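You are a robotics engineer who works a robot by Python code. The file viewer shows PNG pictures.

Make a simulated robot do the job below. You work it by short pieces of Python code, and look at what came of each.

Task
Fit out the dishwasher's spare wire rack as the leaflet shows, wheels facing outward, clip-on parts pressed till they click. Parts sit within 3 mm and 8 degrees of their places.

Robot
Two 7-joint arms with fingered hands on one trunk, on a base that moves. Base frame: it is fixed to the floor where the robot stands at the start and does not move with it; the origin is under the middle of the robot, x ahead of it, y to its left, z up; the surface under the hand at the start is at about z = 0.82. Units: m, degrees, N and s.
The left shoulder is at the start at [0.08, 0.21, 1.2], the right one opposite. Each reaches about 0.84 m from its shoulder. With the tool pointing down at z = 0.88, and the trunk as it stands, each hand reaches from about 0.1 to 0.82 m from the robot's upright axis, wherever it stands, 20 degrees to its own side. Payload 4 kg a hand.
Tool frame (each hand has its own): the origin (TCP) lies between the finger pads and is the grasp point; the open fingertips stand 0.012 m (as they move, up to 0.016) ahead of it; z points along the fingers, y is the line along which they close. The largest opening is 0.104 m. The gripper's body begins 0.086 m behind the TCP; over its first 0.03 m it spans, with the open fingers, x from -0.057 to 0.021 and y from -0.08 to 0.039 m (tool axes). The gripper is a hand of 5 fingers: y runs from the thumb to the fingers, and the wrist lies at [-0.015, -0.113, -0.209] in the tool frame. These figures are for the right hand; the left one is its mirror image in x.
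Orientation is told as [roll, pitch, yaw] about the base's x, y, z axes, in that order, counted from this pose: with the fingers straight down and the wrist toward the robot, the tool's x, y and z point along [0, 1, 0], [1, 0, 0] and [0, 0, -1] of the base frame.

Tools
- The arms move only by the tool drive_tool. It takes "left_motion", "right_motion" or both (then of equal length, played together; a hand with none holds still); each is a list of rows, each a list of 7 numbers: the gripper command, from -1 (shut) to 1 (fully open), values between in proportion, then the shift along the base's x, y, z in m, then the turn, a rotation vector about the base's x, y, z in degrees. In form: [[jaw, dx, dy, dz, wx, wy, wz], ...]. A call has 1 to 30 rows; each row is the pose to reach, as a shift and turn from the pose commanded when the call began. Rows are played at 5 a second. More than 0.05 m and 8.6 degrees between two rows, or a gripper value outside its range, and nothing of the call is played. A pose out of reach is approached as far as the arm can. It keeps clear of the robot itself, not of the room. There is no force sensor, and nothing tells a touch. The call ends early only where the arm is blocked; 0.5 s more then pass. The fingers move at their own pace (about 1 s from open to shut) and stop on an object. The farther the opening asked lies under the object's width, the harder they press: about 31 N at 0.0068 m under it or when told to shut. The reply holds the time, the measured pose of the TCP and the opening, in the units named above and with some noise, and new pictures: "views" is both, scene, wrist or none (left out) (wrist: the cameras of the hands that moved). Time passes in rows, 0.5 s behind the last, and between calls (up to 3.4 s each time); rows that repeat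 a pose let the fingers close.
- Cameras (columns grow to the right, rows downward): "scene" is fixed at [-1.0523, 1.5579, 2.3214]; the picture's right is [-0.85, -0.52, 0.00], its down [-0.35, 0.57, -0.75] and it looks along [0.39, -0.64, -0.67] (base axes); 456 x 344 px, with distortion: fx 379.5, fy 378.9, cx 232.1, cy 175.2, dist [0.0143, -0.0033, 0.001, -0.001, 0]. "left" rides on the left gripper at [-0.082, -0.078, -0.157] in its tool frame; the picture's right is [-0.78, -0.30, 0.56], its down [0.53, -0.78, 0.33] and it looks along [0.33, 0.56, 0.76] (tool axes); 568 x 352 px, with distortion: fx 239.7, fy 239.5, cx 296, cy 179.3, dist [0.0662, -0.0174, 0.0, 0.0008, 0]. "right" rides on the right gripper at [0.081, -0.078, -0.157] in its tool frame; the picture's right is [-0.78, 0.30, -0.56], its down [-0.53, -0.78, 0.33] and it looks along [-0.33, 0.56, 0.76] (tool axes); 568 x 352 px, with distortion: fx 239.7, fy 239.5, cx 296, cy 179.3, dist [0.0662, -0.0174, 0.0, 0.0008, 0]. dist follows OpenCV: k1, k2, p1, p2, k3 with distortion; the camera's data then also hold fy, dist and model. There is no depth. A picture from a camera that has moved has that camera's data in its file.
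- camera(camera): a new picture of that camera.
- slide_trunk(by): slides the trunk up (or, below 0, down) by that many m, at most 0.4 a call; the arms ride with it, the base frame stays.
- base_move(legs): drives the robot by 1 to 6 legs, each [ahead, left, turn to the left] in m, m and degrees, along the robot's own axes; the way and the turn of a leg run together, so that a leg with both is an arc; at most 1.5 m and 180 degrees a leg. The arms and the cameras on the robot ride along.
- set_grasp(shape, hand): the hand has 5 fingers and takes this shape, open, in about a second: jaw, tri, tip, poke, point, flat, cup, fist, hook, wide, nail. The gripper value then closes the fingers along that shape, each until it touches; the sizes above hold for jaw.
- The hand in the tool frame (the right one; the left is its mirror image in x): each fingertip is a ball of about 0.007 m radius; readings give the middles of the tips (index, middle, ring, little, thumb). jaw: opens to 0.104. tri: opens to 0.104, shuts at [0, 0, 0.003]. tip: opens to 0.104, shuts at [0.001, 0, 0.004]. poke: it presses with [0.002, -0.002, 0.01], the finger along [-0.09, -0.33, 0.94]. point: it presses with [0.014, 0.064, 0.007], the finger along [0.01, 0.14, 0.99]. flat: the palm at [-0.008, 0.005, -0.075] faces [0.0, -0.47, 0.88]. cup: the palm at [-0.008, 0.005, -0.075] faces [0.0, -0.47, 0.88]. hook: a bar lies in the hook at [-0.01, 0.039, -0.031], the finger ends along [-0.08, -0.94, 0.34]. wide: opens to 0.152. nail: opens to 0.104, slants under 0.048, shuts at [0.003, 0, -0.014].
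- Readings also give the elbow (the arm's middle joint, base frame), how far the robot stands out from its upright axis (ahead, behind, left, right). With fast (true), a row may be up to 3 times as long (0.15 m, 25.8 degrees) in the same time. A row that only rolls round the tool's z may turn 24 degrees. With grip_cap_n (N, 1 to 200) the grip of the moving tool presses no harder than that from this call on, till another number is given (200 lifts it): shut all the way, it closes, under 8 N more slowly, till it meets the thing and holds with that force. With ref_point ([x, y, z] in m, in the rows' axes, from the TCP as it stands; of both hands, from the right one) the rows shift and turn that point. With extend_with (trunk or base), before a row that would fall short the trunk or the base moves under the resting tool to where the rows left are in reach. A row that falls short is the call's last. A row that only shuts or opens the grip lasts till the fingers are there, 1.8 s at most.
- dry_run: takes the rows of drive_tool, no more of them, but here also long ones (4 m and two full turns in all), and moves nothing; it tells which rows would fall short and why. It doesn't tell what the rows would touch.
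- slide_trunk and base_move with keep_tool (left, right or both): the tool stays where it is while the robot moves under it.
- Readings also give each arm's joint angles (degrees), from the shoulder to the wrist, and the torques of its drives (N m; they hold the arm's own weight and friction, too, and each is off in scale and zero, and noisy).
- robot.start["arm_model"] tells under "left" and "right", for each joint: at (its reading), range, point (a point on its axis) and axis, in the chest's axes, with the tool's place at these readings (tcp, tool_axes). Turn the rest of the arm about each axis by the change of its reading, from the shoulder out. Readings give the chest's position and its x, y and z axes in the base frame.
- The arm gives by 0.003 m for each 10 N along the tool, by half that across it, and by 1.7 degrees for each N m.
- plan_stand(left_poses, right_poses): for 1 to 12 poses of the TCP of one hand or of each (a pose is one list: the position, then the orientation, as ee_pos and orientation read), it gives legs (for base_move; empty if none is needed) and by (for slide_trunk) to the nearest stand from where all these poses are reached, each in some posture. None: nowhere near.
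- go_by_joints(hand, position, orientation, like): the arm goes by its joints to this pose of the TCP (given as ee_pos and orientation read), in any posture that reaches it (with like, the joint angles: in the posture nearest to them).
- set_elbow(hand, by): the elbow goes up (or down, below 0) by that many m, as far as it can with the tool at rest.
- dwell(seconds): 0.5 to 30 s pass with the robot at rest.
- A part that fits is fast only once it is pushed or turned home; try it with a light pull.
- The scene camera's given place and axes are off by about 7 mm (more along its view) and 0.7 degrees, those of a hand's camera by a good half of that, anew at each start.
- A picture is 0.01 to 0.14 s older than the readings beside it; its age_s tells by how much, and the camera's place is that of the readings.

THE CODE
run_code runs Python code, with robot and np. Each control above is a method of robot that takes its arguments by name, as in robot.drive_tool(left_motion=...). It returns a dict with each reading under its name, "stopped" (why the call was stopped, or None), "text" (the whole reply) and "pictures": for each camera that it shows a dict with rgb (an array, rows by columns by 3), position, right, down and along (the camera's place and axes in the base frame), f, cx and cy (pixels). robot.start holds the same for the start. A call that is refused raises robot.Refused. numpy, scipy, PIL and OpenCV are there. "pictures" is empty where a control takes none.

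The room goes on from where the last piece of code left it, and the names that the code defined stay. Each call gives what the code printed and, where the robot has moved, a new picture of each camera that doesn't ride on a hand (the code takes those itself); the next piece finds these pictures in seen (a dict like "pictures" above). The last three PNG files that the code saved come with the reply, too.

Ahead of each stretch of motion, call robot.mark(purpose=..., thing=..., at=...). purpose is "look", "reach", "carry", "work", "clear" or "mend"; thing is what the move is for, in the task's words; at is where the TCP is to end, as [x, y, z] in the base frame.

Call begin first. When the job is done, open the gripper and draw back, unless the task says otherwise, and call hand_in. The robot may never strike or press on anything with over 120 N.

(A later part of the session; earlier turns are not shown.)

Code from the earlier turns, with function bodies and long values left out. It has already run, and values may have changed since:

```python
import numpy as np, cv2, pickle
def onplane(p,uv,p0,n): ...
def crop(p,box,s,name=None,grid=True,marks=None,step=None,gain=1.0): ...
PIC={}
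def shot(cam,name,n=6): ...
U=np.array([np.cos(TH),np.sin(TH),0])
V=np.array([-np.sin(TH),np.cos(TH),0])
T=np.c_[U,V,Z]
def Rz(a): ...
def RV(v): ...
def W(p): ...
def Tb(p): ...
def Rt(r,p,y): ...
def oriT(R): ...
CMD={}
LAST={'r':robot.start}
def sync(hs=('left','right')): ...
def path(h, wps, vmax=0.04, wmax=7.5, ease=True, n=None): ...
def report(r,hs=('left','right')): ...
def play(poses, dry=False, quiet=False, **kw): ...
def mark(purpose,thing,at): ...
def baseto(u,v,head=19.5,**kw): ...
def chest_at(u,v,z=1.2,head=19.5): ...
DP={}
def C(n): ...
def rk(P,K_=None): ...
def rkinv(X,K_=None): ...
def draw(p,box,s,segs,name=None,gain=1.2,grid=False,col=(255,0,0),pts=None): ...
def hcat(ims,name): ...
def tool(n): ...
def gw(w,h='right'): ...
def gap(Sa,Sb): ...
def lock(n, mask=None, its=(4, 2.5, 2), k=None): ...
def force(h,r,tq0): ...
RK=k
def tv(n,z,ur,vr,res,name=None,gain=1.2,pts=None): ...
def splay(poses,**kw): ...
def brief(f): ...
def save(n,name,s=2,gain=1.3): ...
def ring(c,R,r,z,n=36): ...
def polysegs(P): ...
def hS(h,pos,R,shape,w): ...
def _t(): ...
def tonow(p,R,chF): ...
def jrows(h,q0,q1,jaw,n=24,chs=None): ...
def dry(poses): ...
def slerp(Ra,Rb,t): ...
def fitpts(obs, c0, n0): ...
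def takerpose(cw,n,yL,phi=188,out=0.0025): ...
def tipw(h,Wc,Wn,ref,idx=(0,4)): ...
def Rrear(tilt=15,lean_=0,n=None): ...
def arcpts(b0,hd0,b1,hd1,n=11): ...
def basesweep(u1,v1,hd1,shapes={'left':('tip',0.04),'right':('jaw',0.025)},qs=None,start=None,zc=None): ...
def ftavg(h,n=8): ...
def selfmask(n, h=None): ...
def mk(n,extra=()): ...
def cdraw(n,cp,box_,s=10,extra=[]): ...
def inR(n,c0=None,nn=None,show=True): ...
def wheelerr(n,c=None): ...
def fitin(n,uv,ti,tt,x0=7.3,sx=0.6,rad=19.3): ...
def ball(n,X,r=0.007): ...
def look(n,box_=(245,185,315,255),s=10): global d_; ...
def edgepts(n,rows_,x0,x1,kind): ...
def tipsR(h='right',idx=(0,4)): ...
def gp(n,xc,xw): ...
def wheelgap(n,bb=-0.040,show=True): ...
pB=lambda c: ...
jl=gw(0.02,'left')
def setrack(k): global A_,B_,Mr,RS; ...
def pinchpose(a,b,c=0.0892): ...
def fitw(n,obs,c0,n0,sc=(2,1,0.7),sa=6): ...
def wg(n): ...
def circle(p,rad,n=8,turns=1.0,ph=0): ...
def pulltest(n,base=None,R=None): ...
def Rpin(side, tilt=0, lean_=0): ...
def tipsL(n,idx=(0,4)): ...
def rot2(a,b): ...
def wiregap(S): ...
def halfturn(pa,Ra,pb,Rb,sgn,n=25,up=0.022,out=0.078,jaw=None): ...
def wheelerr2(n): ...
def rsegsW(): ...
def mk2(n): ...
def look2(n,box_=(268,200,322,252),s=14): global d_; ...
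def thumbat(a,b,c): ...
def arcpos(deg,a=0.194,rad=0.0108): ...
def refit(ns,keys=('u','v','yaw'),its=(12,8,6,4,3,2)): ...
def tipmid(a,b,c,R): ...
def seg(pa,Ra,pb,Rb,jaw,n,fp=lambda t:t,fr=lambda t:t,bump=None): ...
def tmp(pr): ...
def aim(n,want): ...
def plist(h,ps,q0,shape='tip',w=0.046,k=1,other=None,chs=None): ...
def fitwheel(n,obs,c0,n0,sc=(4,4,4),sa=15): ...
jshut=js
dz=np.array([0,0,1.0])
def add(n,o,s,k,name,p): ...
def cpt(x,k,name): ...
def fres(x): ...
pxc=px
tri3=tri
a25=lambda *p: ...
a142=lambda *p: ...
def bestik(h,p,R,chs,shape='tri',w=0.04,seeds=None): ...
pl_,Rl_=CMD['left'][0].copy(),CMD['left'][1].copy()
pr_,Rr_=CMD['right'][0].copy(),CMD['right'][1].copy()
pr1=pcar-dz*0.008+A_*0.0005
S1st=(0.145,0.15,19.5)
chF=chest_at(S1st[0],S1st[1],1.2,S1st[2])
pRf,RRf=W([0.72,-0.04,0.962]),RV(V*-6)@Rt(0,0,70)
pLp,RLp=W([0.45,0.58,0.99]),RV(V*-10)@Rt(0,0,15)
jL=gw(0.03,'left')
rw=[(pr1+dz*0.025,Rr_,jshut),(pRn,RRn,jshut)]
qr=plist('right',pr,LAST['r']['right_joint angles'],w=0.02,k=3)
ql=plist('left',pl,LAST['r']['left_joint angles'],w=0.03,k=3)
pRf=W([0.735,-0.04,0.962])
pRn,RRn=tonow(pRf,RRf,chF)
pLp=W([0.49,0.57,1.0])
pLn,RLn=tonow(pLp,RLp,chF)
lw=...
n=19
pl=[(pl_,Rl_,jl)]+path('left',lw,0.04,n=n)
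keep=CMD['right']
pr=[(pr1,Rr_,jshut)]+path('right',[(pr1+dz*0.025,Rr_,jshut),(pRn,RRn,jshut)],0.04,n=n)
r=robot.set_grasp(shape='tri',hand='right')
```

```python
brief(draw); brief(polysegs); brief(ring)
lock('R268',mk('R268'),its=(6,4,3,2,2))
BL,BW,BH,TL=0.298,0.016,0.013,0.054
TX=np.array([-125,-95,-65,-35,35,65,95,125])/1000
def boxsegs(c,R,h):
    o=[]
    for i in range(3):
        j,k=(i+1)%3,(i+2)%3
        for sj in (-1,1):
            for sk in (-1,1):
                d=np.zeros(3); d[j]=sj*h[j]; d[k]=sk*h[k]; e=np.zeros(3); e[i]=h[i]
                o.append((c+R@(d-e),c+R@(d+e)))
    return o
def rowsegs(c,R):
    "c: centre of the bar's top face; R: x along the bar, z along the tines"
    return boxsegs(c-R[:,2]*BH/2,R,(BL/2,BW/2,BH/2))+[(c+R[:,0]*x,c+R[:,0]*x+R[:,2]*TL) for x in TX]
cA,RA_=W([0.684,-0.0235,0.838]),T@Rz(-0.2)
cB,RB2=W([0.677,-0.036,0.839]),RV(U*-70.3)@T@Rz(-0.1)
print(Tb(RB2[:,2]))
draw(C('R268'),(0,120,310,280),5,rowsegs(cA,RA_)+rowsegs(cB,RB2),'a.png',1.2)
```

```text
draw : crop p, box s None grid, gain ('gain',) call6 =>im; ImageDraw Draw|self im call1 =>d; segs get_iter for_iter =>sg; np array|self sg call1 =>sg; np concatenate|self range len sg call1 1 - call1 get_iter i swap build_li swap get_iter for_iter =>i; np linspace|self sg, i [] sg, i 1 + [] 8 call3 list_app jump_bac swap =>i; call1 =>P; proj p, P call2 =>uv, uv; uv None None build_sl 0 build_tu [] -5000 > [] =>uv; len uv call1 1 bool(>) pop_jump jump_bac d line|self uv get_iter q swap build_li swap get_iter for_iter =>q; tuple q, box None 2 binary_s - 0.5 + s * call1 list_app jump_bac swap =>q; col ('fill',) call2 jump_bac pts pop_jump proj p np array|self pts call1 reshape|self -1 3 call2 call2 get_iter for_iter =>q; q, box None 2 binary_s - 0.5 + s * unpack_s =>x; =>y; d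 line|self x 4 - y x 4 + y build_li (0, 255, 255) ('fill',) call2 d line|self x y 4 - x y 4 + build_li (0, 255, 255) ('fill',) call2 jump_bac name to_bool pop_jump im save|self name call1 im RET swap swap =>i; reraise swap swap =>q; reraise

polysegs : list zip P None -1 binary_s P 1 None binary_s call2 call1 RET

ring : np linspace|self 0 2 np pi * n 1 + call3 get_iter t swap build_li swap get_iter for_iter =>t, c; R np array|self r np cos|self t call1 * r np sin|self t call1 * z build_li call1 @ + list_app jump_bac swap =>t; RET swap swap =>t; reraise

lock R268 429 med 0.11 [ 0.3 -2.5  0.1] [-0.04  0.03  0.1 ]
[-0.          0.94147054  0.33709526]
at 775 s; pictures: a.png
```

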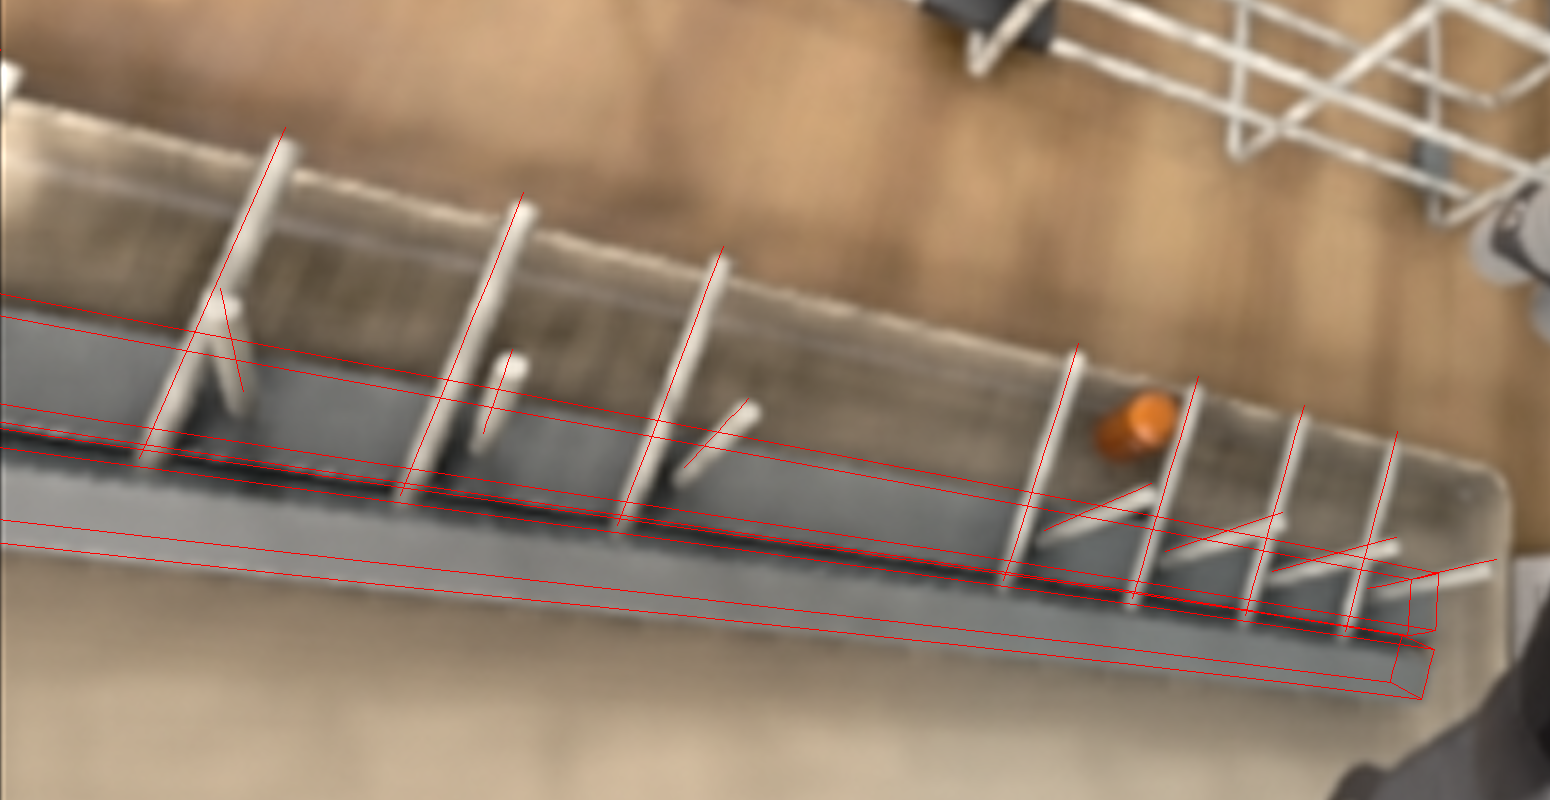

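```python
R90=Rt(0,0,90); j34=gw(0.034)
phov=W([0.678,-0.026-0.024,0.8465+0.004+0.016])
ps=path('right',[(W([0.695,-0.047,0.925]),slerp(CMD['right'][1],R90,0.85),j34),(W([0.679,-0.05,0.895]),R90,j34),(phov,R90,j34)],0.025)
ps.append(ps[-1])
q=plist('right',ps,LAST['r']['right_joint angles'],shape='tri',w=0.034,k=2)
r=splay({'right':ps})
tqR=r['right_joint torques']
shot('right','R269'); lock('R269',mk('R269'),its=(5,3,2,2))
tp,tR=tool('R269'); ft_=np.array(r['right_fingertips']); print([(Tb(tp+tR@ft_[i])*1000).round(1) for i in (0,1,4)])
draw(C('R269'),(100,100,400,320),5,rowsegs(cA,RA_)+rowsegs(cB,RB2),'a.png',1.2)
```

```text
0 [  36. -348.  137.] room 0.058 tab 0.127 rackH 0.089 wireH 111.000 rackA 0.150  e 0.000 [  13.   52.   -3.   67.   42. -105.  -69.]
2 [   1. -354.  103.] room 0.081 tab 0.093 rackH 0.082 wireH 121.900 rackA 0.156  e 0.001 [  15.   50.   -5.   64.   45. -112.  -81.]
4 [ -15. -356.   58.] room 0.125 tab 0.048 rackH 0.081 wireH 103.400 rackA 0.156  e 0.000 [  16.   45.   -7.   63.   44. -110.  -86.]
6 [ -16. -356.   46.] room 0.137 tab 0.036 rackH 0.081 wireH 93.500 rackA 0.156  e 0.000 [  16.   44.   -7.   62.   44. -109.  -87.]
t 776.7 stopped None base [0.0891, 0.1844, 19.6] chest [0.0916, 0.1886, 1.2012]
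  right uvz [ 0.6777 -0.0501  0.8671] ori [-0.1 -0.1 90. ] err [-0.3 -0.1  0.6] [ 0.1 -0.1 -0. ] w 0.034 elb [ 0.411 -0.119  0.971] 
    q [16.6, 43.4, -7.0, 63.6, 44.0, -108.9, -87.4] tq [0.36, 14.01, 0.24, 3.53, 0.7, -0.02, 0.2]
lock R269 431 med 0.16 [-0.1 -2.2 -1.9] [-0.06  0.03 -0.09]
[array([670. , -25.9, 861.2]), array([687.1, -26.6, 862.6]), array([676.9, -75.4, 862.1])]
at 777 s; pictures: scene, a.png
```

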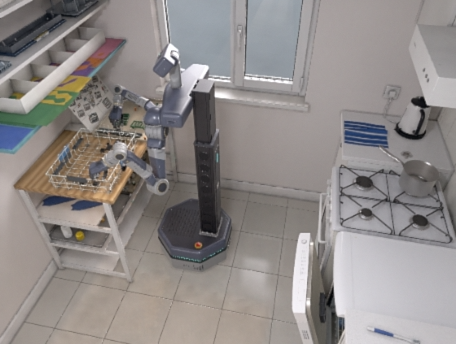

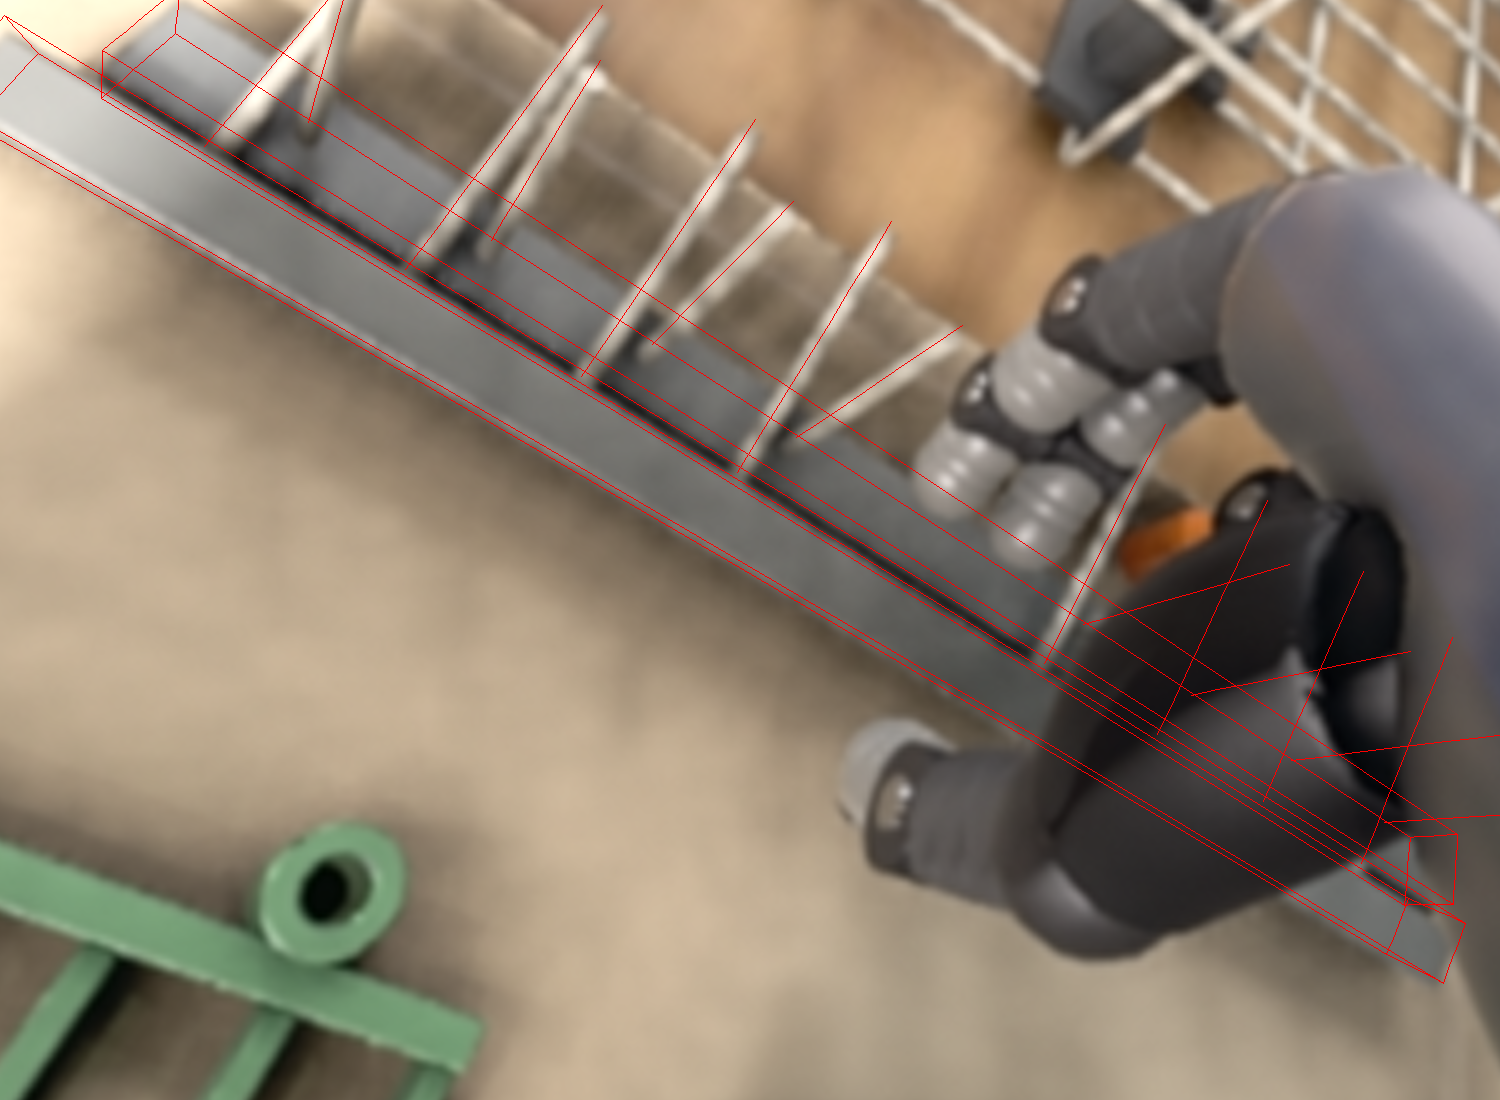

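```python
print(ft_)
mark('mend','roll the tipped tine row upright', W([0.678,-0.069,0.851]))
p0=CMD['right'][0].copy()
ps=[(p0+W([0,dv,dzz]),R90,j34) for dv,dzz in ((0.001,-0.009),(0,-0.015),(-0.006,-0.0155),(-0.012,-0.0155),(-0.017,-0.016),(-0.0195,-0.0165))]
r=play({'right':ps})
print(force('right',r,tqR))
shot('right','R270'); lock('R270',mk('R270'),its=(4,3,2,2))
tp,tR=tool('R270'); ft_=np.array(r['right_fingertips']); print([(Tb(tp+tR@ft_[i])*1000).round(1) for i in (0,1,4)])
cA=W([0.684,-0.0255,0.8375]); cB,RB2=W([0.677,-0.054,0.8375]),T.copy()
draw(C('R270'),(100,60,400,320),4,rowsegs(cA,RA_)+rowsegs(cB,RB2),'a.png',1.2)
```

```text
[[ 0.0078  0.0247  0.0044]
 [-0.0093  0.024   0.003 ]
 [-0.0248 -0.0068 -0.055 ]
 [-0.0357 -0.0082 -0.0615]
 [ 0.0007 -0.0248  0.0034]]
t 778.2 stopped None base [0.0891, 0.1844, 19.6] chest [0.0916, 0.1884, 1.2012]
  right uvz [ 0.6781 -0.0724  0.8501] ori [-0.1 -0.1 90. ] err [ 0.1 -2.9  0.1] [ 0.1 -0.1 -0. ] w 0.0338 elb [ 0.411 -0.125  0.971] 
    q [19.0, 43.4, -7.0, 60.4, 43.3, -107.9, -91.6] tq [0.83, 14.1, 0.2, 3.42, 0.78, -0.11, 0.14]
[ 0.4  0.2 -0.4]
lock R270 330 med 0.16 [ 1.7 -1.  -1. ] [-0.12  0.07 -0.08]
[array([670.7, -47.1, 844.9]), array([687.8, -47.9, 846.3]), array([677.6, -96.6, 845.8])]
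at 778 s; pictures: scene, a.png
```

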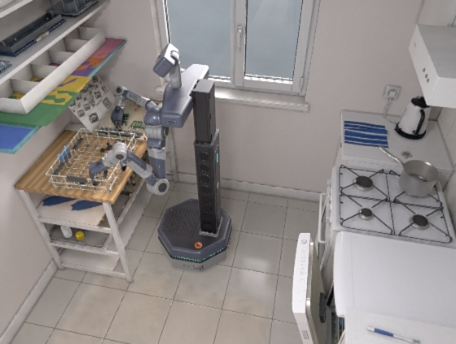

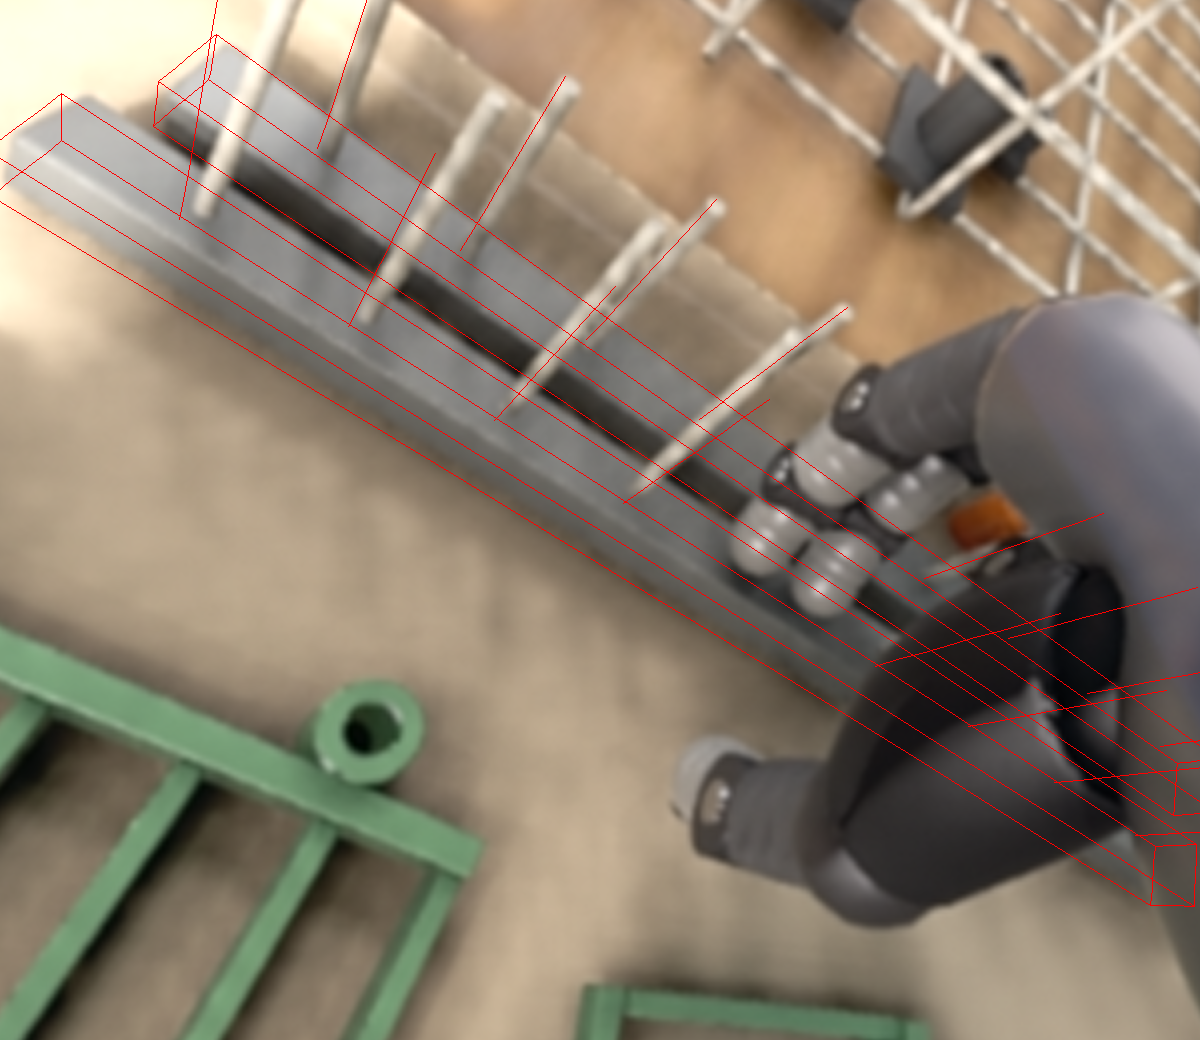

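```python
def onu(n,q,u): return Tb(np.ravel(onplane(C(n),q,W([u,0,0]),U)))*1000
o=(100,60)
for nm,u0,b,t in [('B2',0.5835,(368,320),(495,97)),('B3',0.6135,(512,413),(655,227)),('B4',0.6435,(637,492),(797,337)),('A2',0.590,(470,255),(572,87)),('A3',0.620,(590,350),(718,207))]:
    pb,pt=onu('R270',pxc(o,4,b),u0),onu('R270',pxc(o,4,t),u0); d=pt-pb
    print(nm,pb.round(1),pt.round(1),'tilt',np.degrees(np.arctan2(d[1],d[2])).round(1),np.linalg.norm(d).round(1))
# triangulate A with R269 / R268
for k,ob in {'A2 tip':[('R270',pxc(o,4,(572,87))),('R269',pxc((100,100),5,(594,76))),('R268',pxc((0,120),5,(223,303)))],'A3 tip':[('R270',pxc(o,4,(718,207))),('R269',pxc((100,100),5,(790,217))),('R268',pxc((0,120),5,(512,367)))],'A4 tip':[('R270',pxc(o,4,(847,314))),('R269',pxc((100,100),5,(958,338))),('R268',pxc((0,120),5,(750,412)))],'A4 base':[('R269',pxc((100,100),5,(792,443))),('R268',pxc((0,120),5,(678,483)))]}.items():
    X_,e=tri3(ob); print(k,(Tb(X_)*1000).round(1),e)
crop(C('R270'),(240,140,400,280),8,'a.png',gain=1.6,grid=False)
```

```text
B2 [583.5 -48.6 834.2] [583.5 -40.5 893.6] tilt 7.8 60.0
B3 [613.5 -53.7 842.9] [613.5 -31.7 883.8] tilt 28.1 46.5
B4 [643.5 -50.1 837.5] [643.5 -35.8 888.1] tilt 15.8 52.6
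A2 [590.   -9.8 817.2] [590.  -15.8 881.9] tilt -5.3 64.9
A3 [620.  -30.8 842.5] [620.  -25.4 890.5] tilt 6.4 48.3
A2 tip [589.8 -24.4 889.9] [1.2, 0.7, 0.6]
A3 tip [619.8 -25.5 891. ] [0.5, 0.5, 0.3]
A4 tip [650.  -24.8 890. ] [0.5, 0.7, 0.2]
A4 base [648.1 -27.1 841.7] [0.5, 0.5]
at 778 s; pictures: a.png
```

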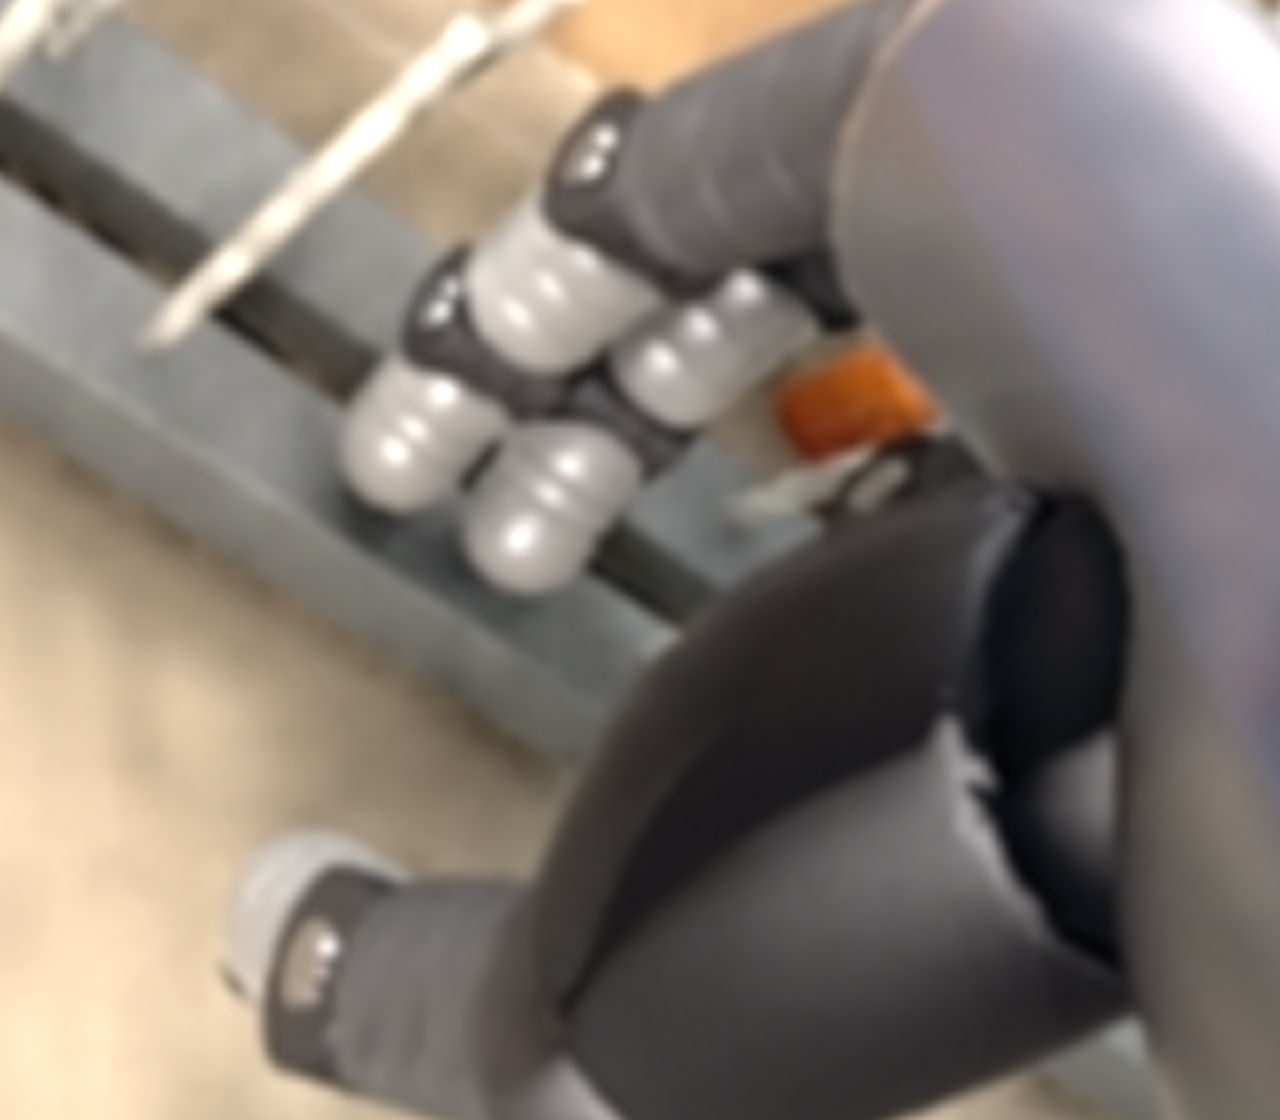

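```python
shot('right','R271'); DP['R271']=DP['R270']
tp,tR=tool('R270')
def intool(n,q,x):
    tp,tR=tool(n); X_=np.ravel(onplane(C(n),q,tp+tR[:,0]*x,tR[:,0])); return (tR.T@(X_-tp)*1000).round(1)
print('ring joint',[intool('R270',pxc((240,140),8,(870,485)),x) for x in (-0.014,-0.018,-0.022)])
print('index PIP',[intool('R270',pxc((240,140),8,(597,150)),x) for x in (0.014,0.018)])
print('B5 tip in tool',tR.T@(W([0.7135,-0.0358,0.888])-tp)*1000,'base',tR.T@(W([0.7135,-0.050,0.8375])-tp)*1000)
cB,RB2=W([0.6785,-0.0501,0.8375]),RV(U*-16)@T
hcat([draw(C('R270'),(240,140,400,280),6,rowsegs(cA,RA_)+rowsegs(cB,RB2),None,1.6),crop(C('R271'),(240,140,400,280),6,None,gain=2.2,grid=False)],'a.png')
print(np.abs(PIC['R270']['rgb'].astype(float)-PIC['R271']['rgb'])[60:200,100:300].mean())
S_=hS('right',np.zeros(3),np.eye(3),'tri',0.034); print((S_*1000).round(0)[:40])
```

```text
ring joint [array([-14. ,  16.5, -44.7]), array([-18. ,  20.6, -39.8]), array([-22. ,  24.6, -35. ])]
index PIP [array([ 14. ,  44.7, -27.6]), array([ 18. ,  37.1, -35.6])]
B5 tip in tool [-35.0530444   36.20646861 -38.63809737] base [-35.01714553  21.92473597  11.83883622]
0.5392400765646072
[[  1. -24.   2.   7.]
 [  1. -28.  -5.   7.]
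 [  0. -31. -11.   8.]
 [  0. -35. -18.   8.]
 [  1. -35. -25.  10.]
 [  1. -36. -33.  11.]
 [  2. -36. -40.  12.]
 [  3. -35. -51.  14.]
 [  4. -33. -61.  16.]
 [  5. -32. -72.  18.]
 [  8.  24.   4.   7.]
 [  8.  28.  -2.   7.]
 [  8.  31.  -7.   8.]
 [  8.  35. -13.   8.]
 [  9.  38. -21.   8.]
 [  9.  40. -28.   9.]
 [  9.  43. -36.  10.]
 [  9.  39. -50.  10.]
 [  9.  34. -64.  11.]
 [  9.  30. -78.  12.]
 [ -8.  24.   4.   7.]
 [ -8.  28.  -2.   7.]
 [ -8.  31.  -7.   8.]
 [ -8.  35. -13.   8.]
 [ -8.  38. -21.   8.]
 [ -7.  40. -28.   9.]
 [ -7.  43. -36.  10.]
 [ -7.  39. -50.  10.]
 [ -8.  34. -64.  11.]
 [ -8.  30. -78.  12.]
 [-29.  28. -75.  11.]
 [-29.  23. -60.  11.]
 [-30.  19. -45.  10.]
 [-30.  14. -30.  10.]
 [-29.   6. -32.   9.]
 [-28.  -1. -34.   8.]
 [-27.  -9. -36.   8.]
 [-26.  -8. -43.   8.]
 [-26.  -7. -49.   7.]
 [-25.  -6. -56.   7.]]
at 778 s; pictures: a.png
```

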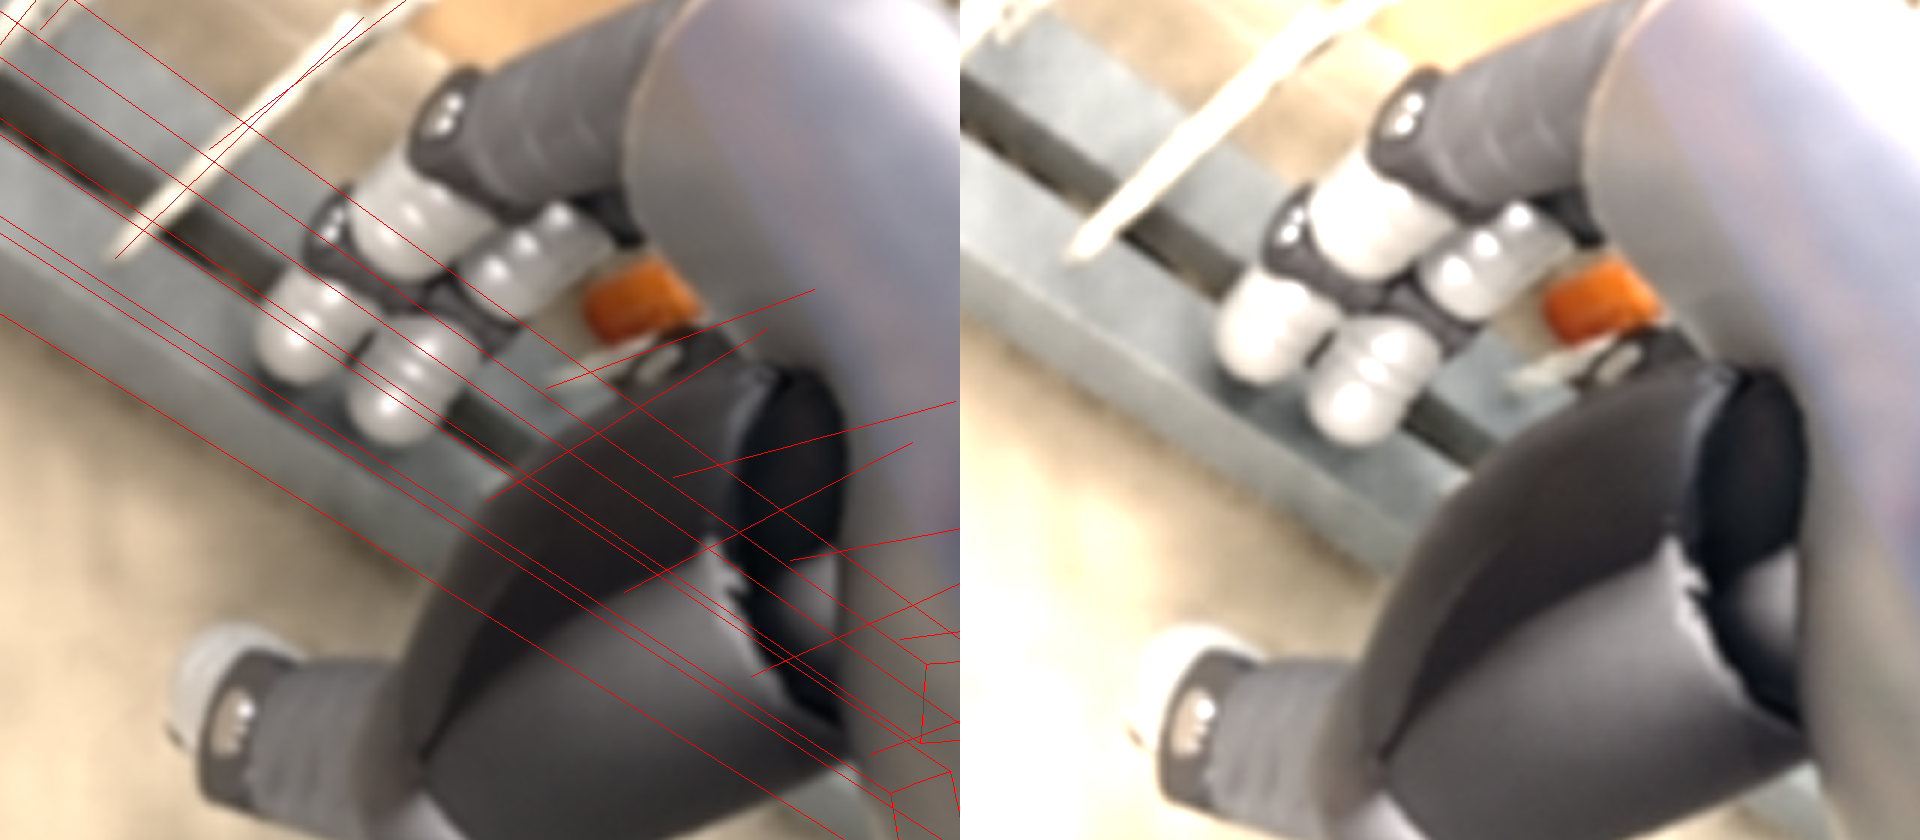

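```python
hcat([tv('R269',0.8405,(0.50,0.80),(-0.22,0.03),0.0004,None,1.3),tv('R268',0.8405,(0.50,0.80),(-0.22,0.03),0.0004,None,1.3)],'a.png')
print((S_[40:]*1000).round(0))
def segS(a,b,r,n=12): return np.c_[np.linspace(a,b,n),np.full(n,r)]
def tineS(c,R): return np.concatenate([segS(c+R[:,0]*x,c+R[:,0]*x+R[:,2]*TL,0.0016) for x in TX])
c0=W([0.6785,-0.079,0.8375])
for pit in (0,6,10,14):
    row=[]
    for sh in (0.008,0.012,0.016,0.020,0.024):
        R=RV(V*-pit)@R90
        p=W([0.6785-sh,-0.079,0.8325])-R@np.array([0,0,0.0037])
        row.append(round(gap(hS('right',p,R,'tri',0.016),tineS(c0,T))[0]*1000,1))
    print(pit,row,Tb(R[:,2]).round(2))
```

```text
[[ -48.   22.  -80.   11.]
 [ -48.   17.  -68.   11.]
 [ -47.   12.  -57.   10.]
 [ -47.    7.  -45.   10.]
 [ -45.    1.  -46.    9.]
 [ -44.   -6.  -47.    8.]
 [ -42.  -12.  -48.    8.]
 [ -40.  -11.  -53.    8.]
 [ -39.  -10.  -58.    7.]
 [ -37.   -8.  -63.    7.]
 [   2.    8.  -95.   22.]
 [   2.  -18. -115.   24.]
 [   2.  -45. -135.   26.]
 [ -18.    8.  -95.   22.]
 [ -18.  -18. -115.   24.]
 [ -14.  -45. -135.   26.]
 [ -39.    8.  -95.   22.]
 [ -39.  -18. -115.   24.]
 [ -31.  -45. -135.   26.]
 [  81.  -78. -157.   22.]
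 [  45.  -80. -165.   15.]
 [ -15. -113. -209.   50.]
 [ -15.  -80. -170.   40.]]
0 [np.float64(-8.0), np.float64(-9.0), np.float64(-5.0), np.float64(-1.0), np.float64(3.0)] [ 0.  0. -1.]
6 [np.float64(-7.0), np.float64(-3.0), np.float64(1.0), np.float64(4.0), np.float64(8.0)] [ 0.1   0.   -0.99]
10 [np.float64(-3.0), np.float64(1.0), np.float64(4.0), np.float64(8.0), np.float64(8.0)] [ 0.17  0.   -0.98]
14 [np.float64(0.0), np.float64(4.0), np.float64(7.0), np.float64(10.0), np.float64(8.0)] [ 0.24  0.   -0.97]
at 778 s; pictures: a.png
```

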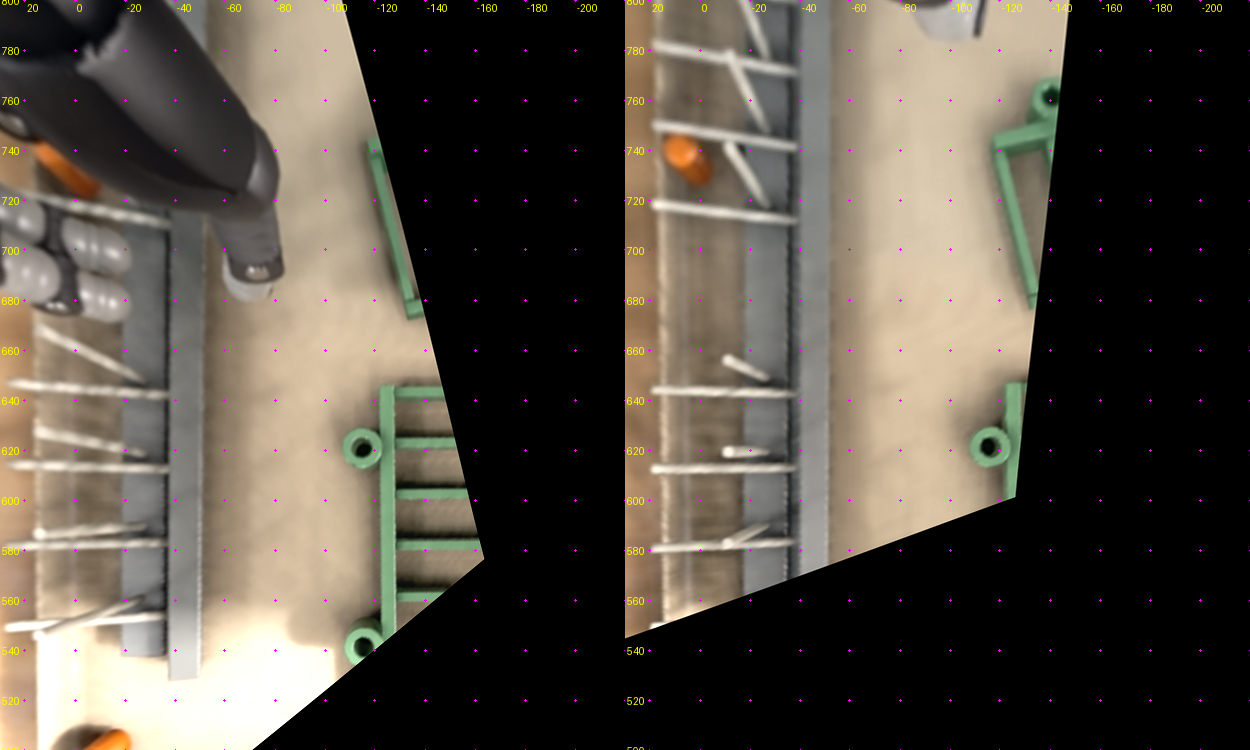

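```python
p0=CMD['right'][0].copy()
ps=[(p0+W([0,dv,dzz]),R90,j34) for dv,dzz in ((-0.005,0.003),(-0.010,0.010),(-0.012,0.025),(-0.008,0.045),(0.008,0.060),(0.026,0.064),(0.040,0.064))]
r=play({'right':ps})
r=robot.set_grasp(shape='jaw',hand='right'); sync(); report(r)
shot('right','R272'); lock('R272',mk('R272'),its=(4,3,2,2))
cA=W([0.6845,-0.025,0.837]); cB,RB2=W([0.678,-0.054,0.837]),T.copy()
draw(C('R272'),(0,100,400,352),4,rowsegs(cA,RA_)+rowsegs(cB,RB2),'a.png',1.2)
print(np.array(r['right_fingertips']))
```

```text
t 780.0 stopped None base [0.0891, 0.1844, 19.6] chest [0.0915, 0.1888, 1.2012]
  right uvz [ 0.6783 -0.0311  0.9127] ori [-0.1  0.  90. ] err [ 0.3 -1.6 -1.3] [ 0.  -0.1  0. ] w 0.0338 elb [ 0.427 -0.112  0.982] 
    q [13.9, 46.5, -6.1, 68.0, 45.4, -113.3, -80.5] tq [0.99, 14.4, 0.39, 3.44, 0.76, 0.04, 0.15]
t 780.9 stopped None base [0.0891, 0.1844, 19.6] chest [0.0915, 0.1887, 1.2012]
  left uvz [0.4886 0.5707 1.005 ] ori [-2.6 -9.6 15.5] err [-0.4  0.2  1.9] [-0.  -0.1 -0.1] w 0.0317 elb [0.212 0.484 0.93 ] 
    q [91.2, 27.8, -35.5, 128.1, 45.5, -102.3, -7.4] tq [-1.82, 8.16, 1.93, 1.97, 0.13, 0.78, 0.03]
  right uvz [ 0.6769 -0.0315  0.9123] ori [-0.1  0.  90. ] err [ 0.8 -1.2  0.4] [-0.1  0.   0.2] w 0.0985 elb [ 0.427 -0.112  0.982] 
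    q [14.0, 46.5, -6.0, 67.9, 45.4, -113.3, -80.6] tq [0.65, 14.98, 0.39, 3.38, 0.83, -0.06, 0.18]
lock R272 431 med 0.11 [ 1.6 -2.4  0.4] [-0.06  0.04  0.07]
[[ 0.0057  0.0581  0.003 ]
 [-0.0112  0.0555  0.005 ]
 [-0.028   0.0502  0.0025]
 [-0.0431  0.0482 -0.0144]
 [ 0.     -0.0577  0.0018]]
at 781 s; pictures: scene, a.png
```

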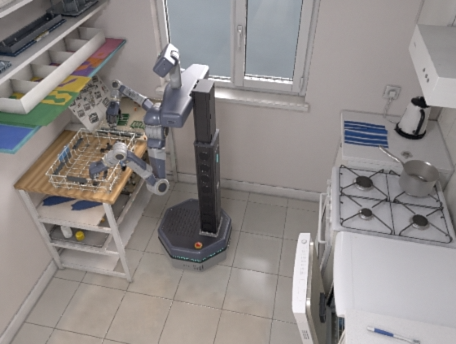

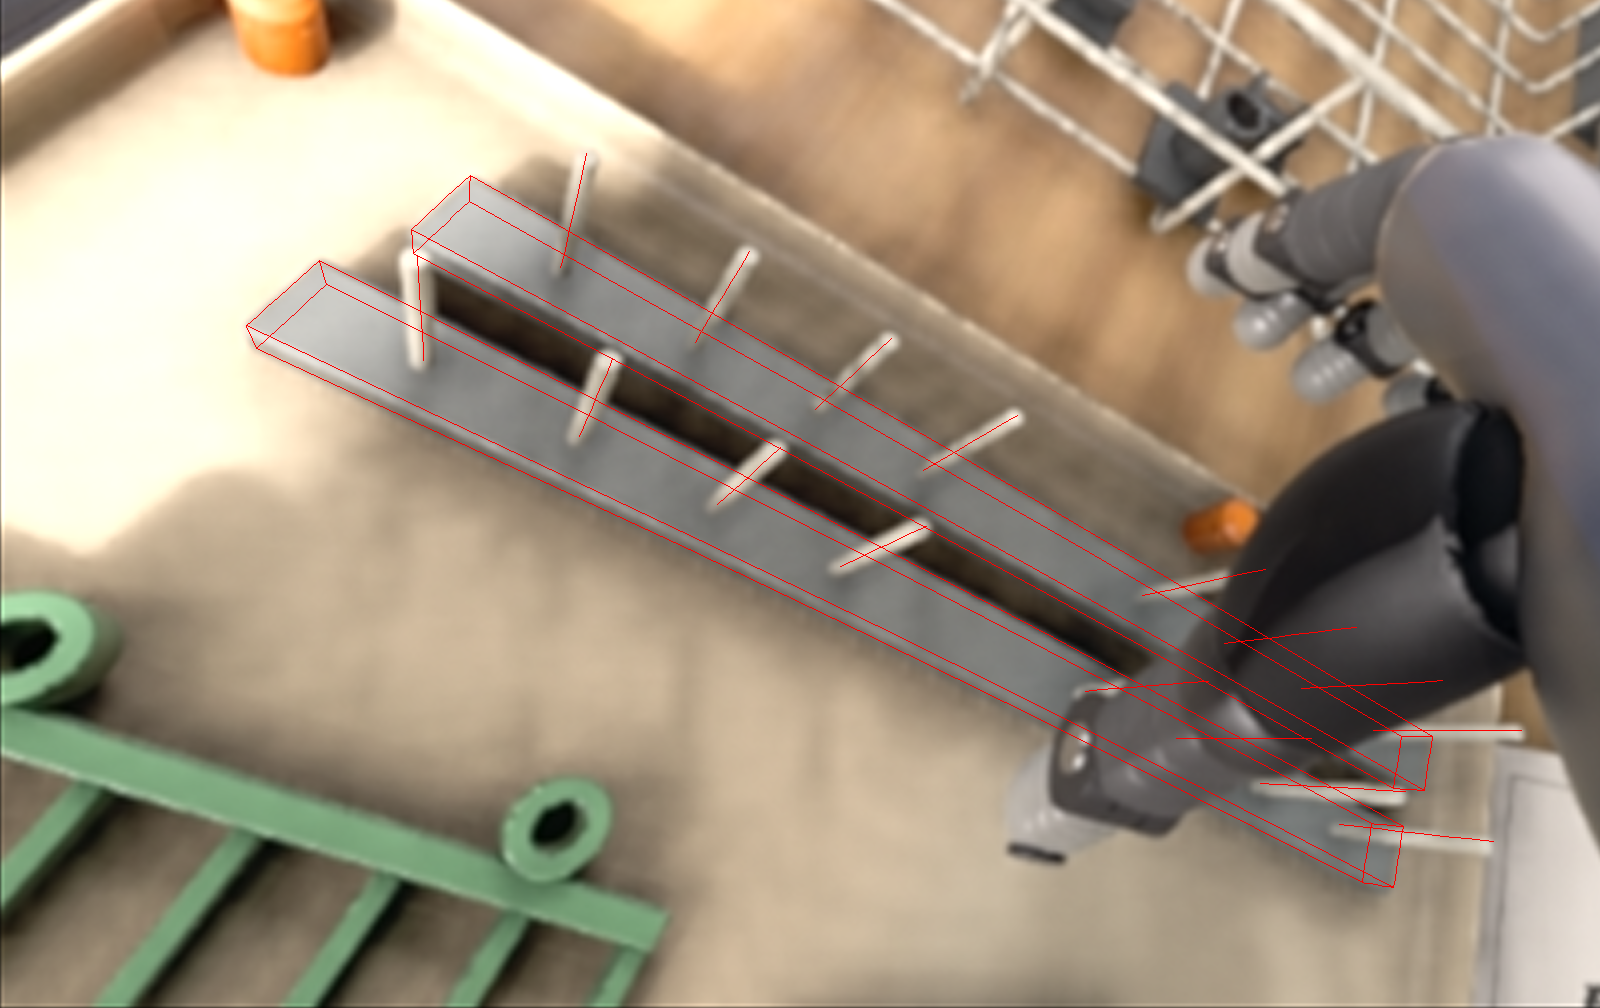

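```python
j26=gw(0.026)
mark('reach','first tine row', W([0.679,-0.0255,0.836]))
p0=CMD['right'][0].copy(); p1=W([0.679,-0.0195,0.852])
ps=[(p0+(p1-p0)*np.array(t),R90,j) for t,j in (((0.5,0.5,0.05),gw(0.05)),((0.9,0.9,0.15),j26),((1,1,0.35),j26),((1,1,0.6),j26),((1,1,0.85),j26),((1,1,1),j26))]
r=play({'right':ps})
tqR=r['right_joint torques']
def tipsw(n,r,idx=(0,1,2,3,4),h='right',f=Tb):
    tp,tR=tool(n); ft_=np.array(r[h+'_fingertips']); print([(f(tp+tR@ft_[i])*1000).round(1).tolist() for i in idx])
shot('right','R273'); lock('R273',mk('R273'),its=(4,3,2,2)); tipsw('R273',r)
cA=W([0.6845,-0.0255,0.8365]); cB=W([0.678,-0.0545,0.8365])
hcat([draw(C('R273'),(180,130,380,290),4.5,rowsegs(cA,RA_)+rowsegs(cB,RB2),None,1.4),crop(C('R273'),(180,130,380,290),4.5,None,gain=1.4,grid=False)],'a.png')
```

```text
t 782.6 stopped None base [0.0891, 0.1844, 19.6] chest [0.0915, 0.1887, 1.2012]
  right uvz [ 0.682  -0.0203  0.8539] ori [-0.1  0.  90.4] err [ 3.  -0.8  1.9] [ 0.  -0.1  0.4] w 0.0241 elb [ 0.407 -0.106  0.968] 
    q [13.1, 42.5, -7.4, 62.9, 43.7, -105.6, -85.8] tq [0.24, 14.04, 0.04, 3.7, 0.76, -0.1, 0.25]
lock R273 417 med 0.14 [ 1.1 -1.8 -0.6] [-0.12  0.06 -0.05]
[[676.2, -1.2, 850.2], [691.7, -1.2, 850.1], [709.3, -0.1, 852.5], [723.9, 2.1, 865.8], [681.2, -42.1, 850.2]]
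at 783 s; pictures: scene, a.png
```

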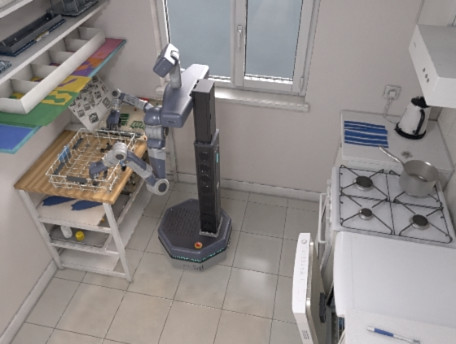

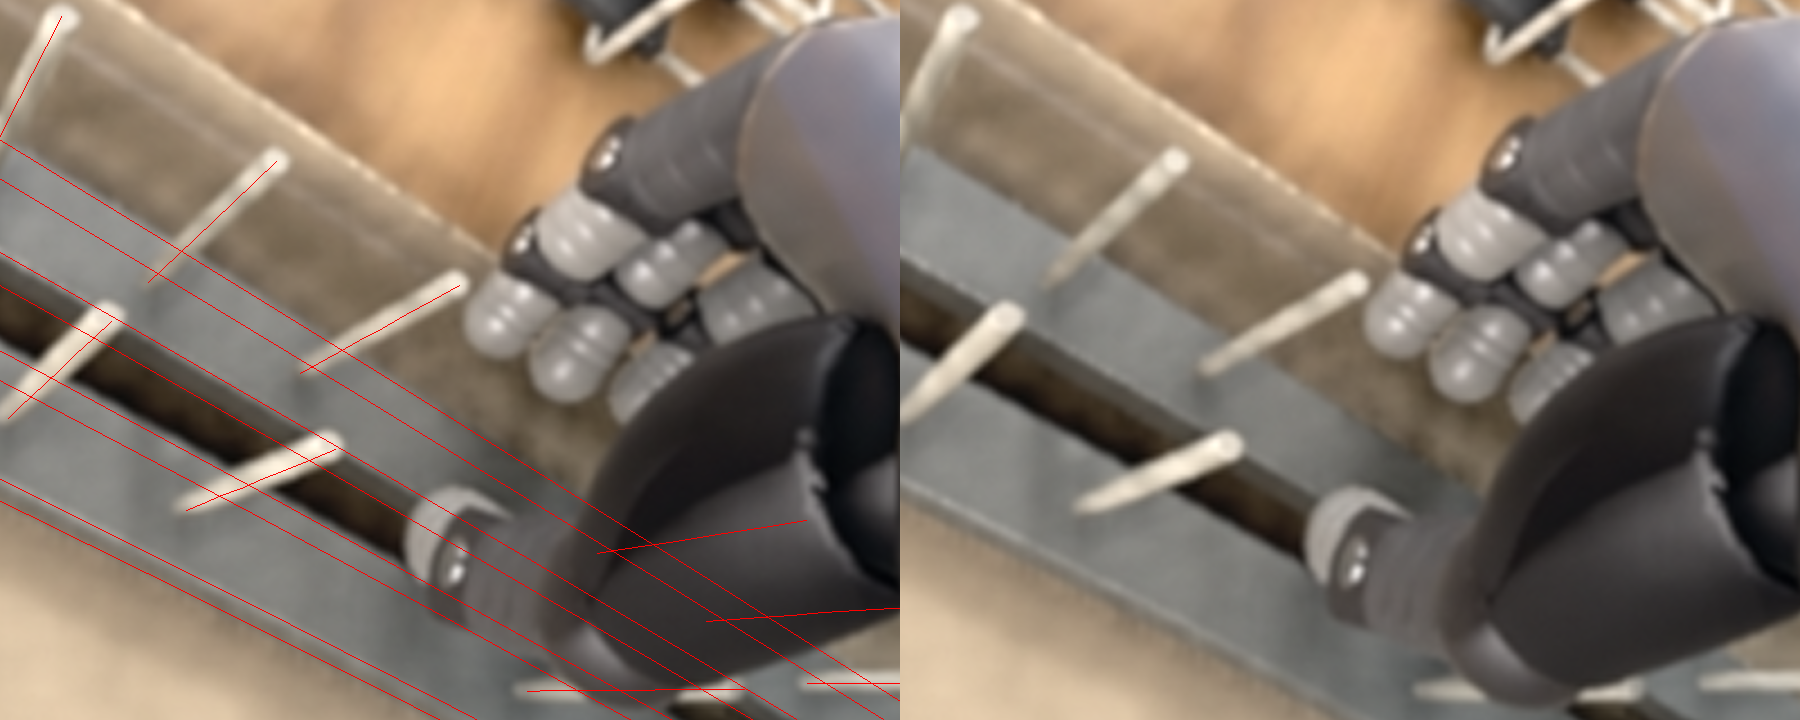

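```python
p0=CMD['right'][0].copy()
ps=[(p0+W([du,dv,dzz]),R90,j26) for du,dv,dzz in ((-0.002,0.0015,-0.006),(-0.003,0.001,-0.010),(-0.003,-0.003,-0.0115),(-0.003,-0.0065,-0.012),(-0.003,-0.004,-0.015),(-0.003,-0.002,-0.0175))]
r=play({'right':ps})
print(force('right',r,tqR))
shot('right','R274'); lock('R274',mk('R274'),its=(4,3,2,2)); tipsw('R274',r)
cB=W([0.678,-0.0625,0.8365])
hcat([draw(C('R274'),(150,90,380,290),4,rowsegs(cA,RA_)+rowsegs(cB,RB2),None,1.4),crop(C('R274'),(150,90,380,290),4,None,gain=1.4,grid=False)],'a.png')
```

```text
t 784.3 stopped None base [0.0891, 0.1843, 19.6] chest [0.0913, 0.1881, 1.2013]
  right uvz [ 0.6776 -0.0244  0.8381] ori [-0.2 -0.2 90.3] err [ 1.6 -2.9  3.6] [ 0.2 -0.2  0.3] w 0.0235 elb [ 0.403 -0.11   0.962] 
    q [13.7, 40.9, -7.5, 62.1, 43.3, -103.9, -87.8] tq [-0.08, 12.02, -0.58, 2.82, 1.07, -0.09, 0.15]
[ 0.4 -2.4  3.2]
lock R274 387 med 0.15 [ 1.  -2.1 -0.7] [-0.15  0.01 -0.03]
[[672.0, -5.4, 832.3], [688.8, -7.3, 835.0], [706.0, -4.0, 836.1], [720.6, -1.9, 849.5], [677.8, -46.0, 833.7]]
at 784 s; pictures: scene, a.png
```

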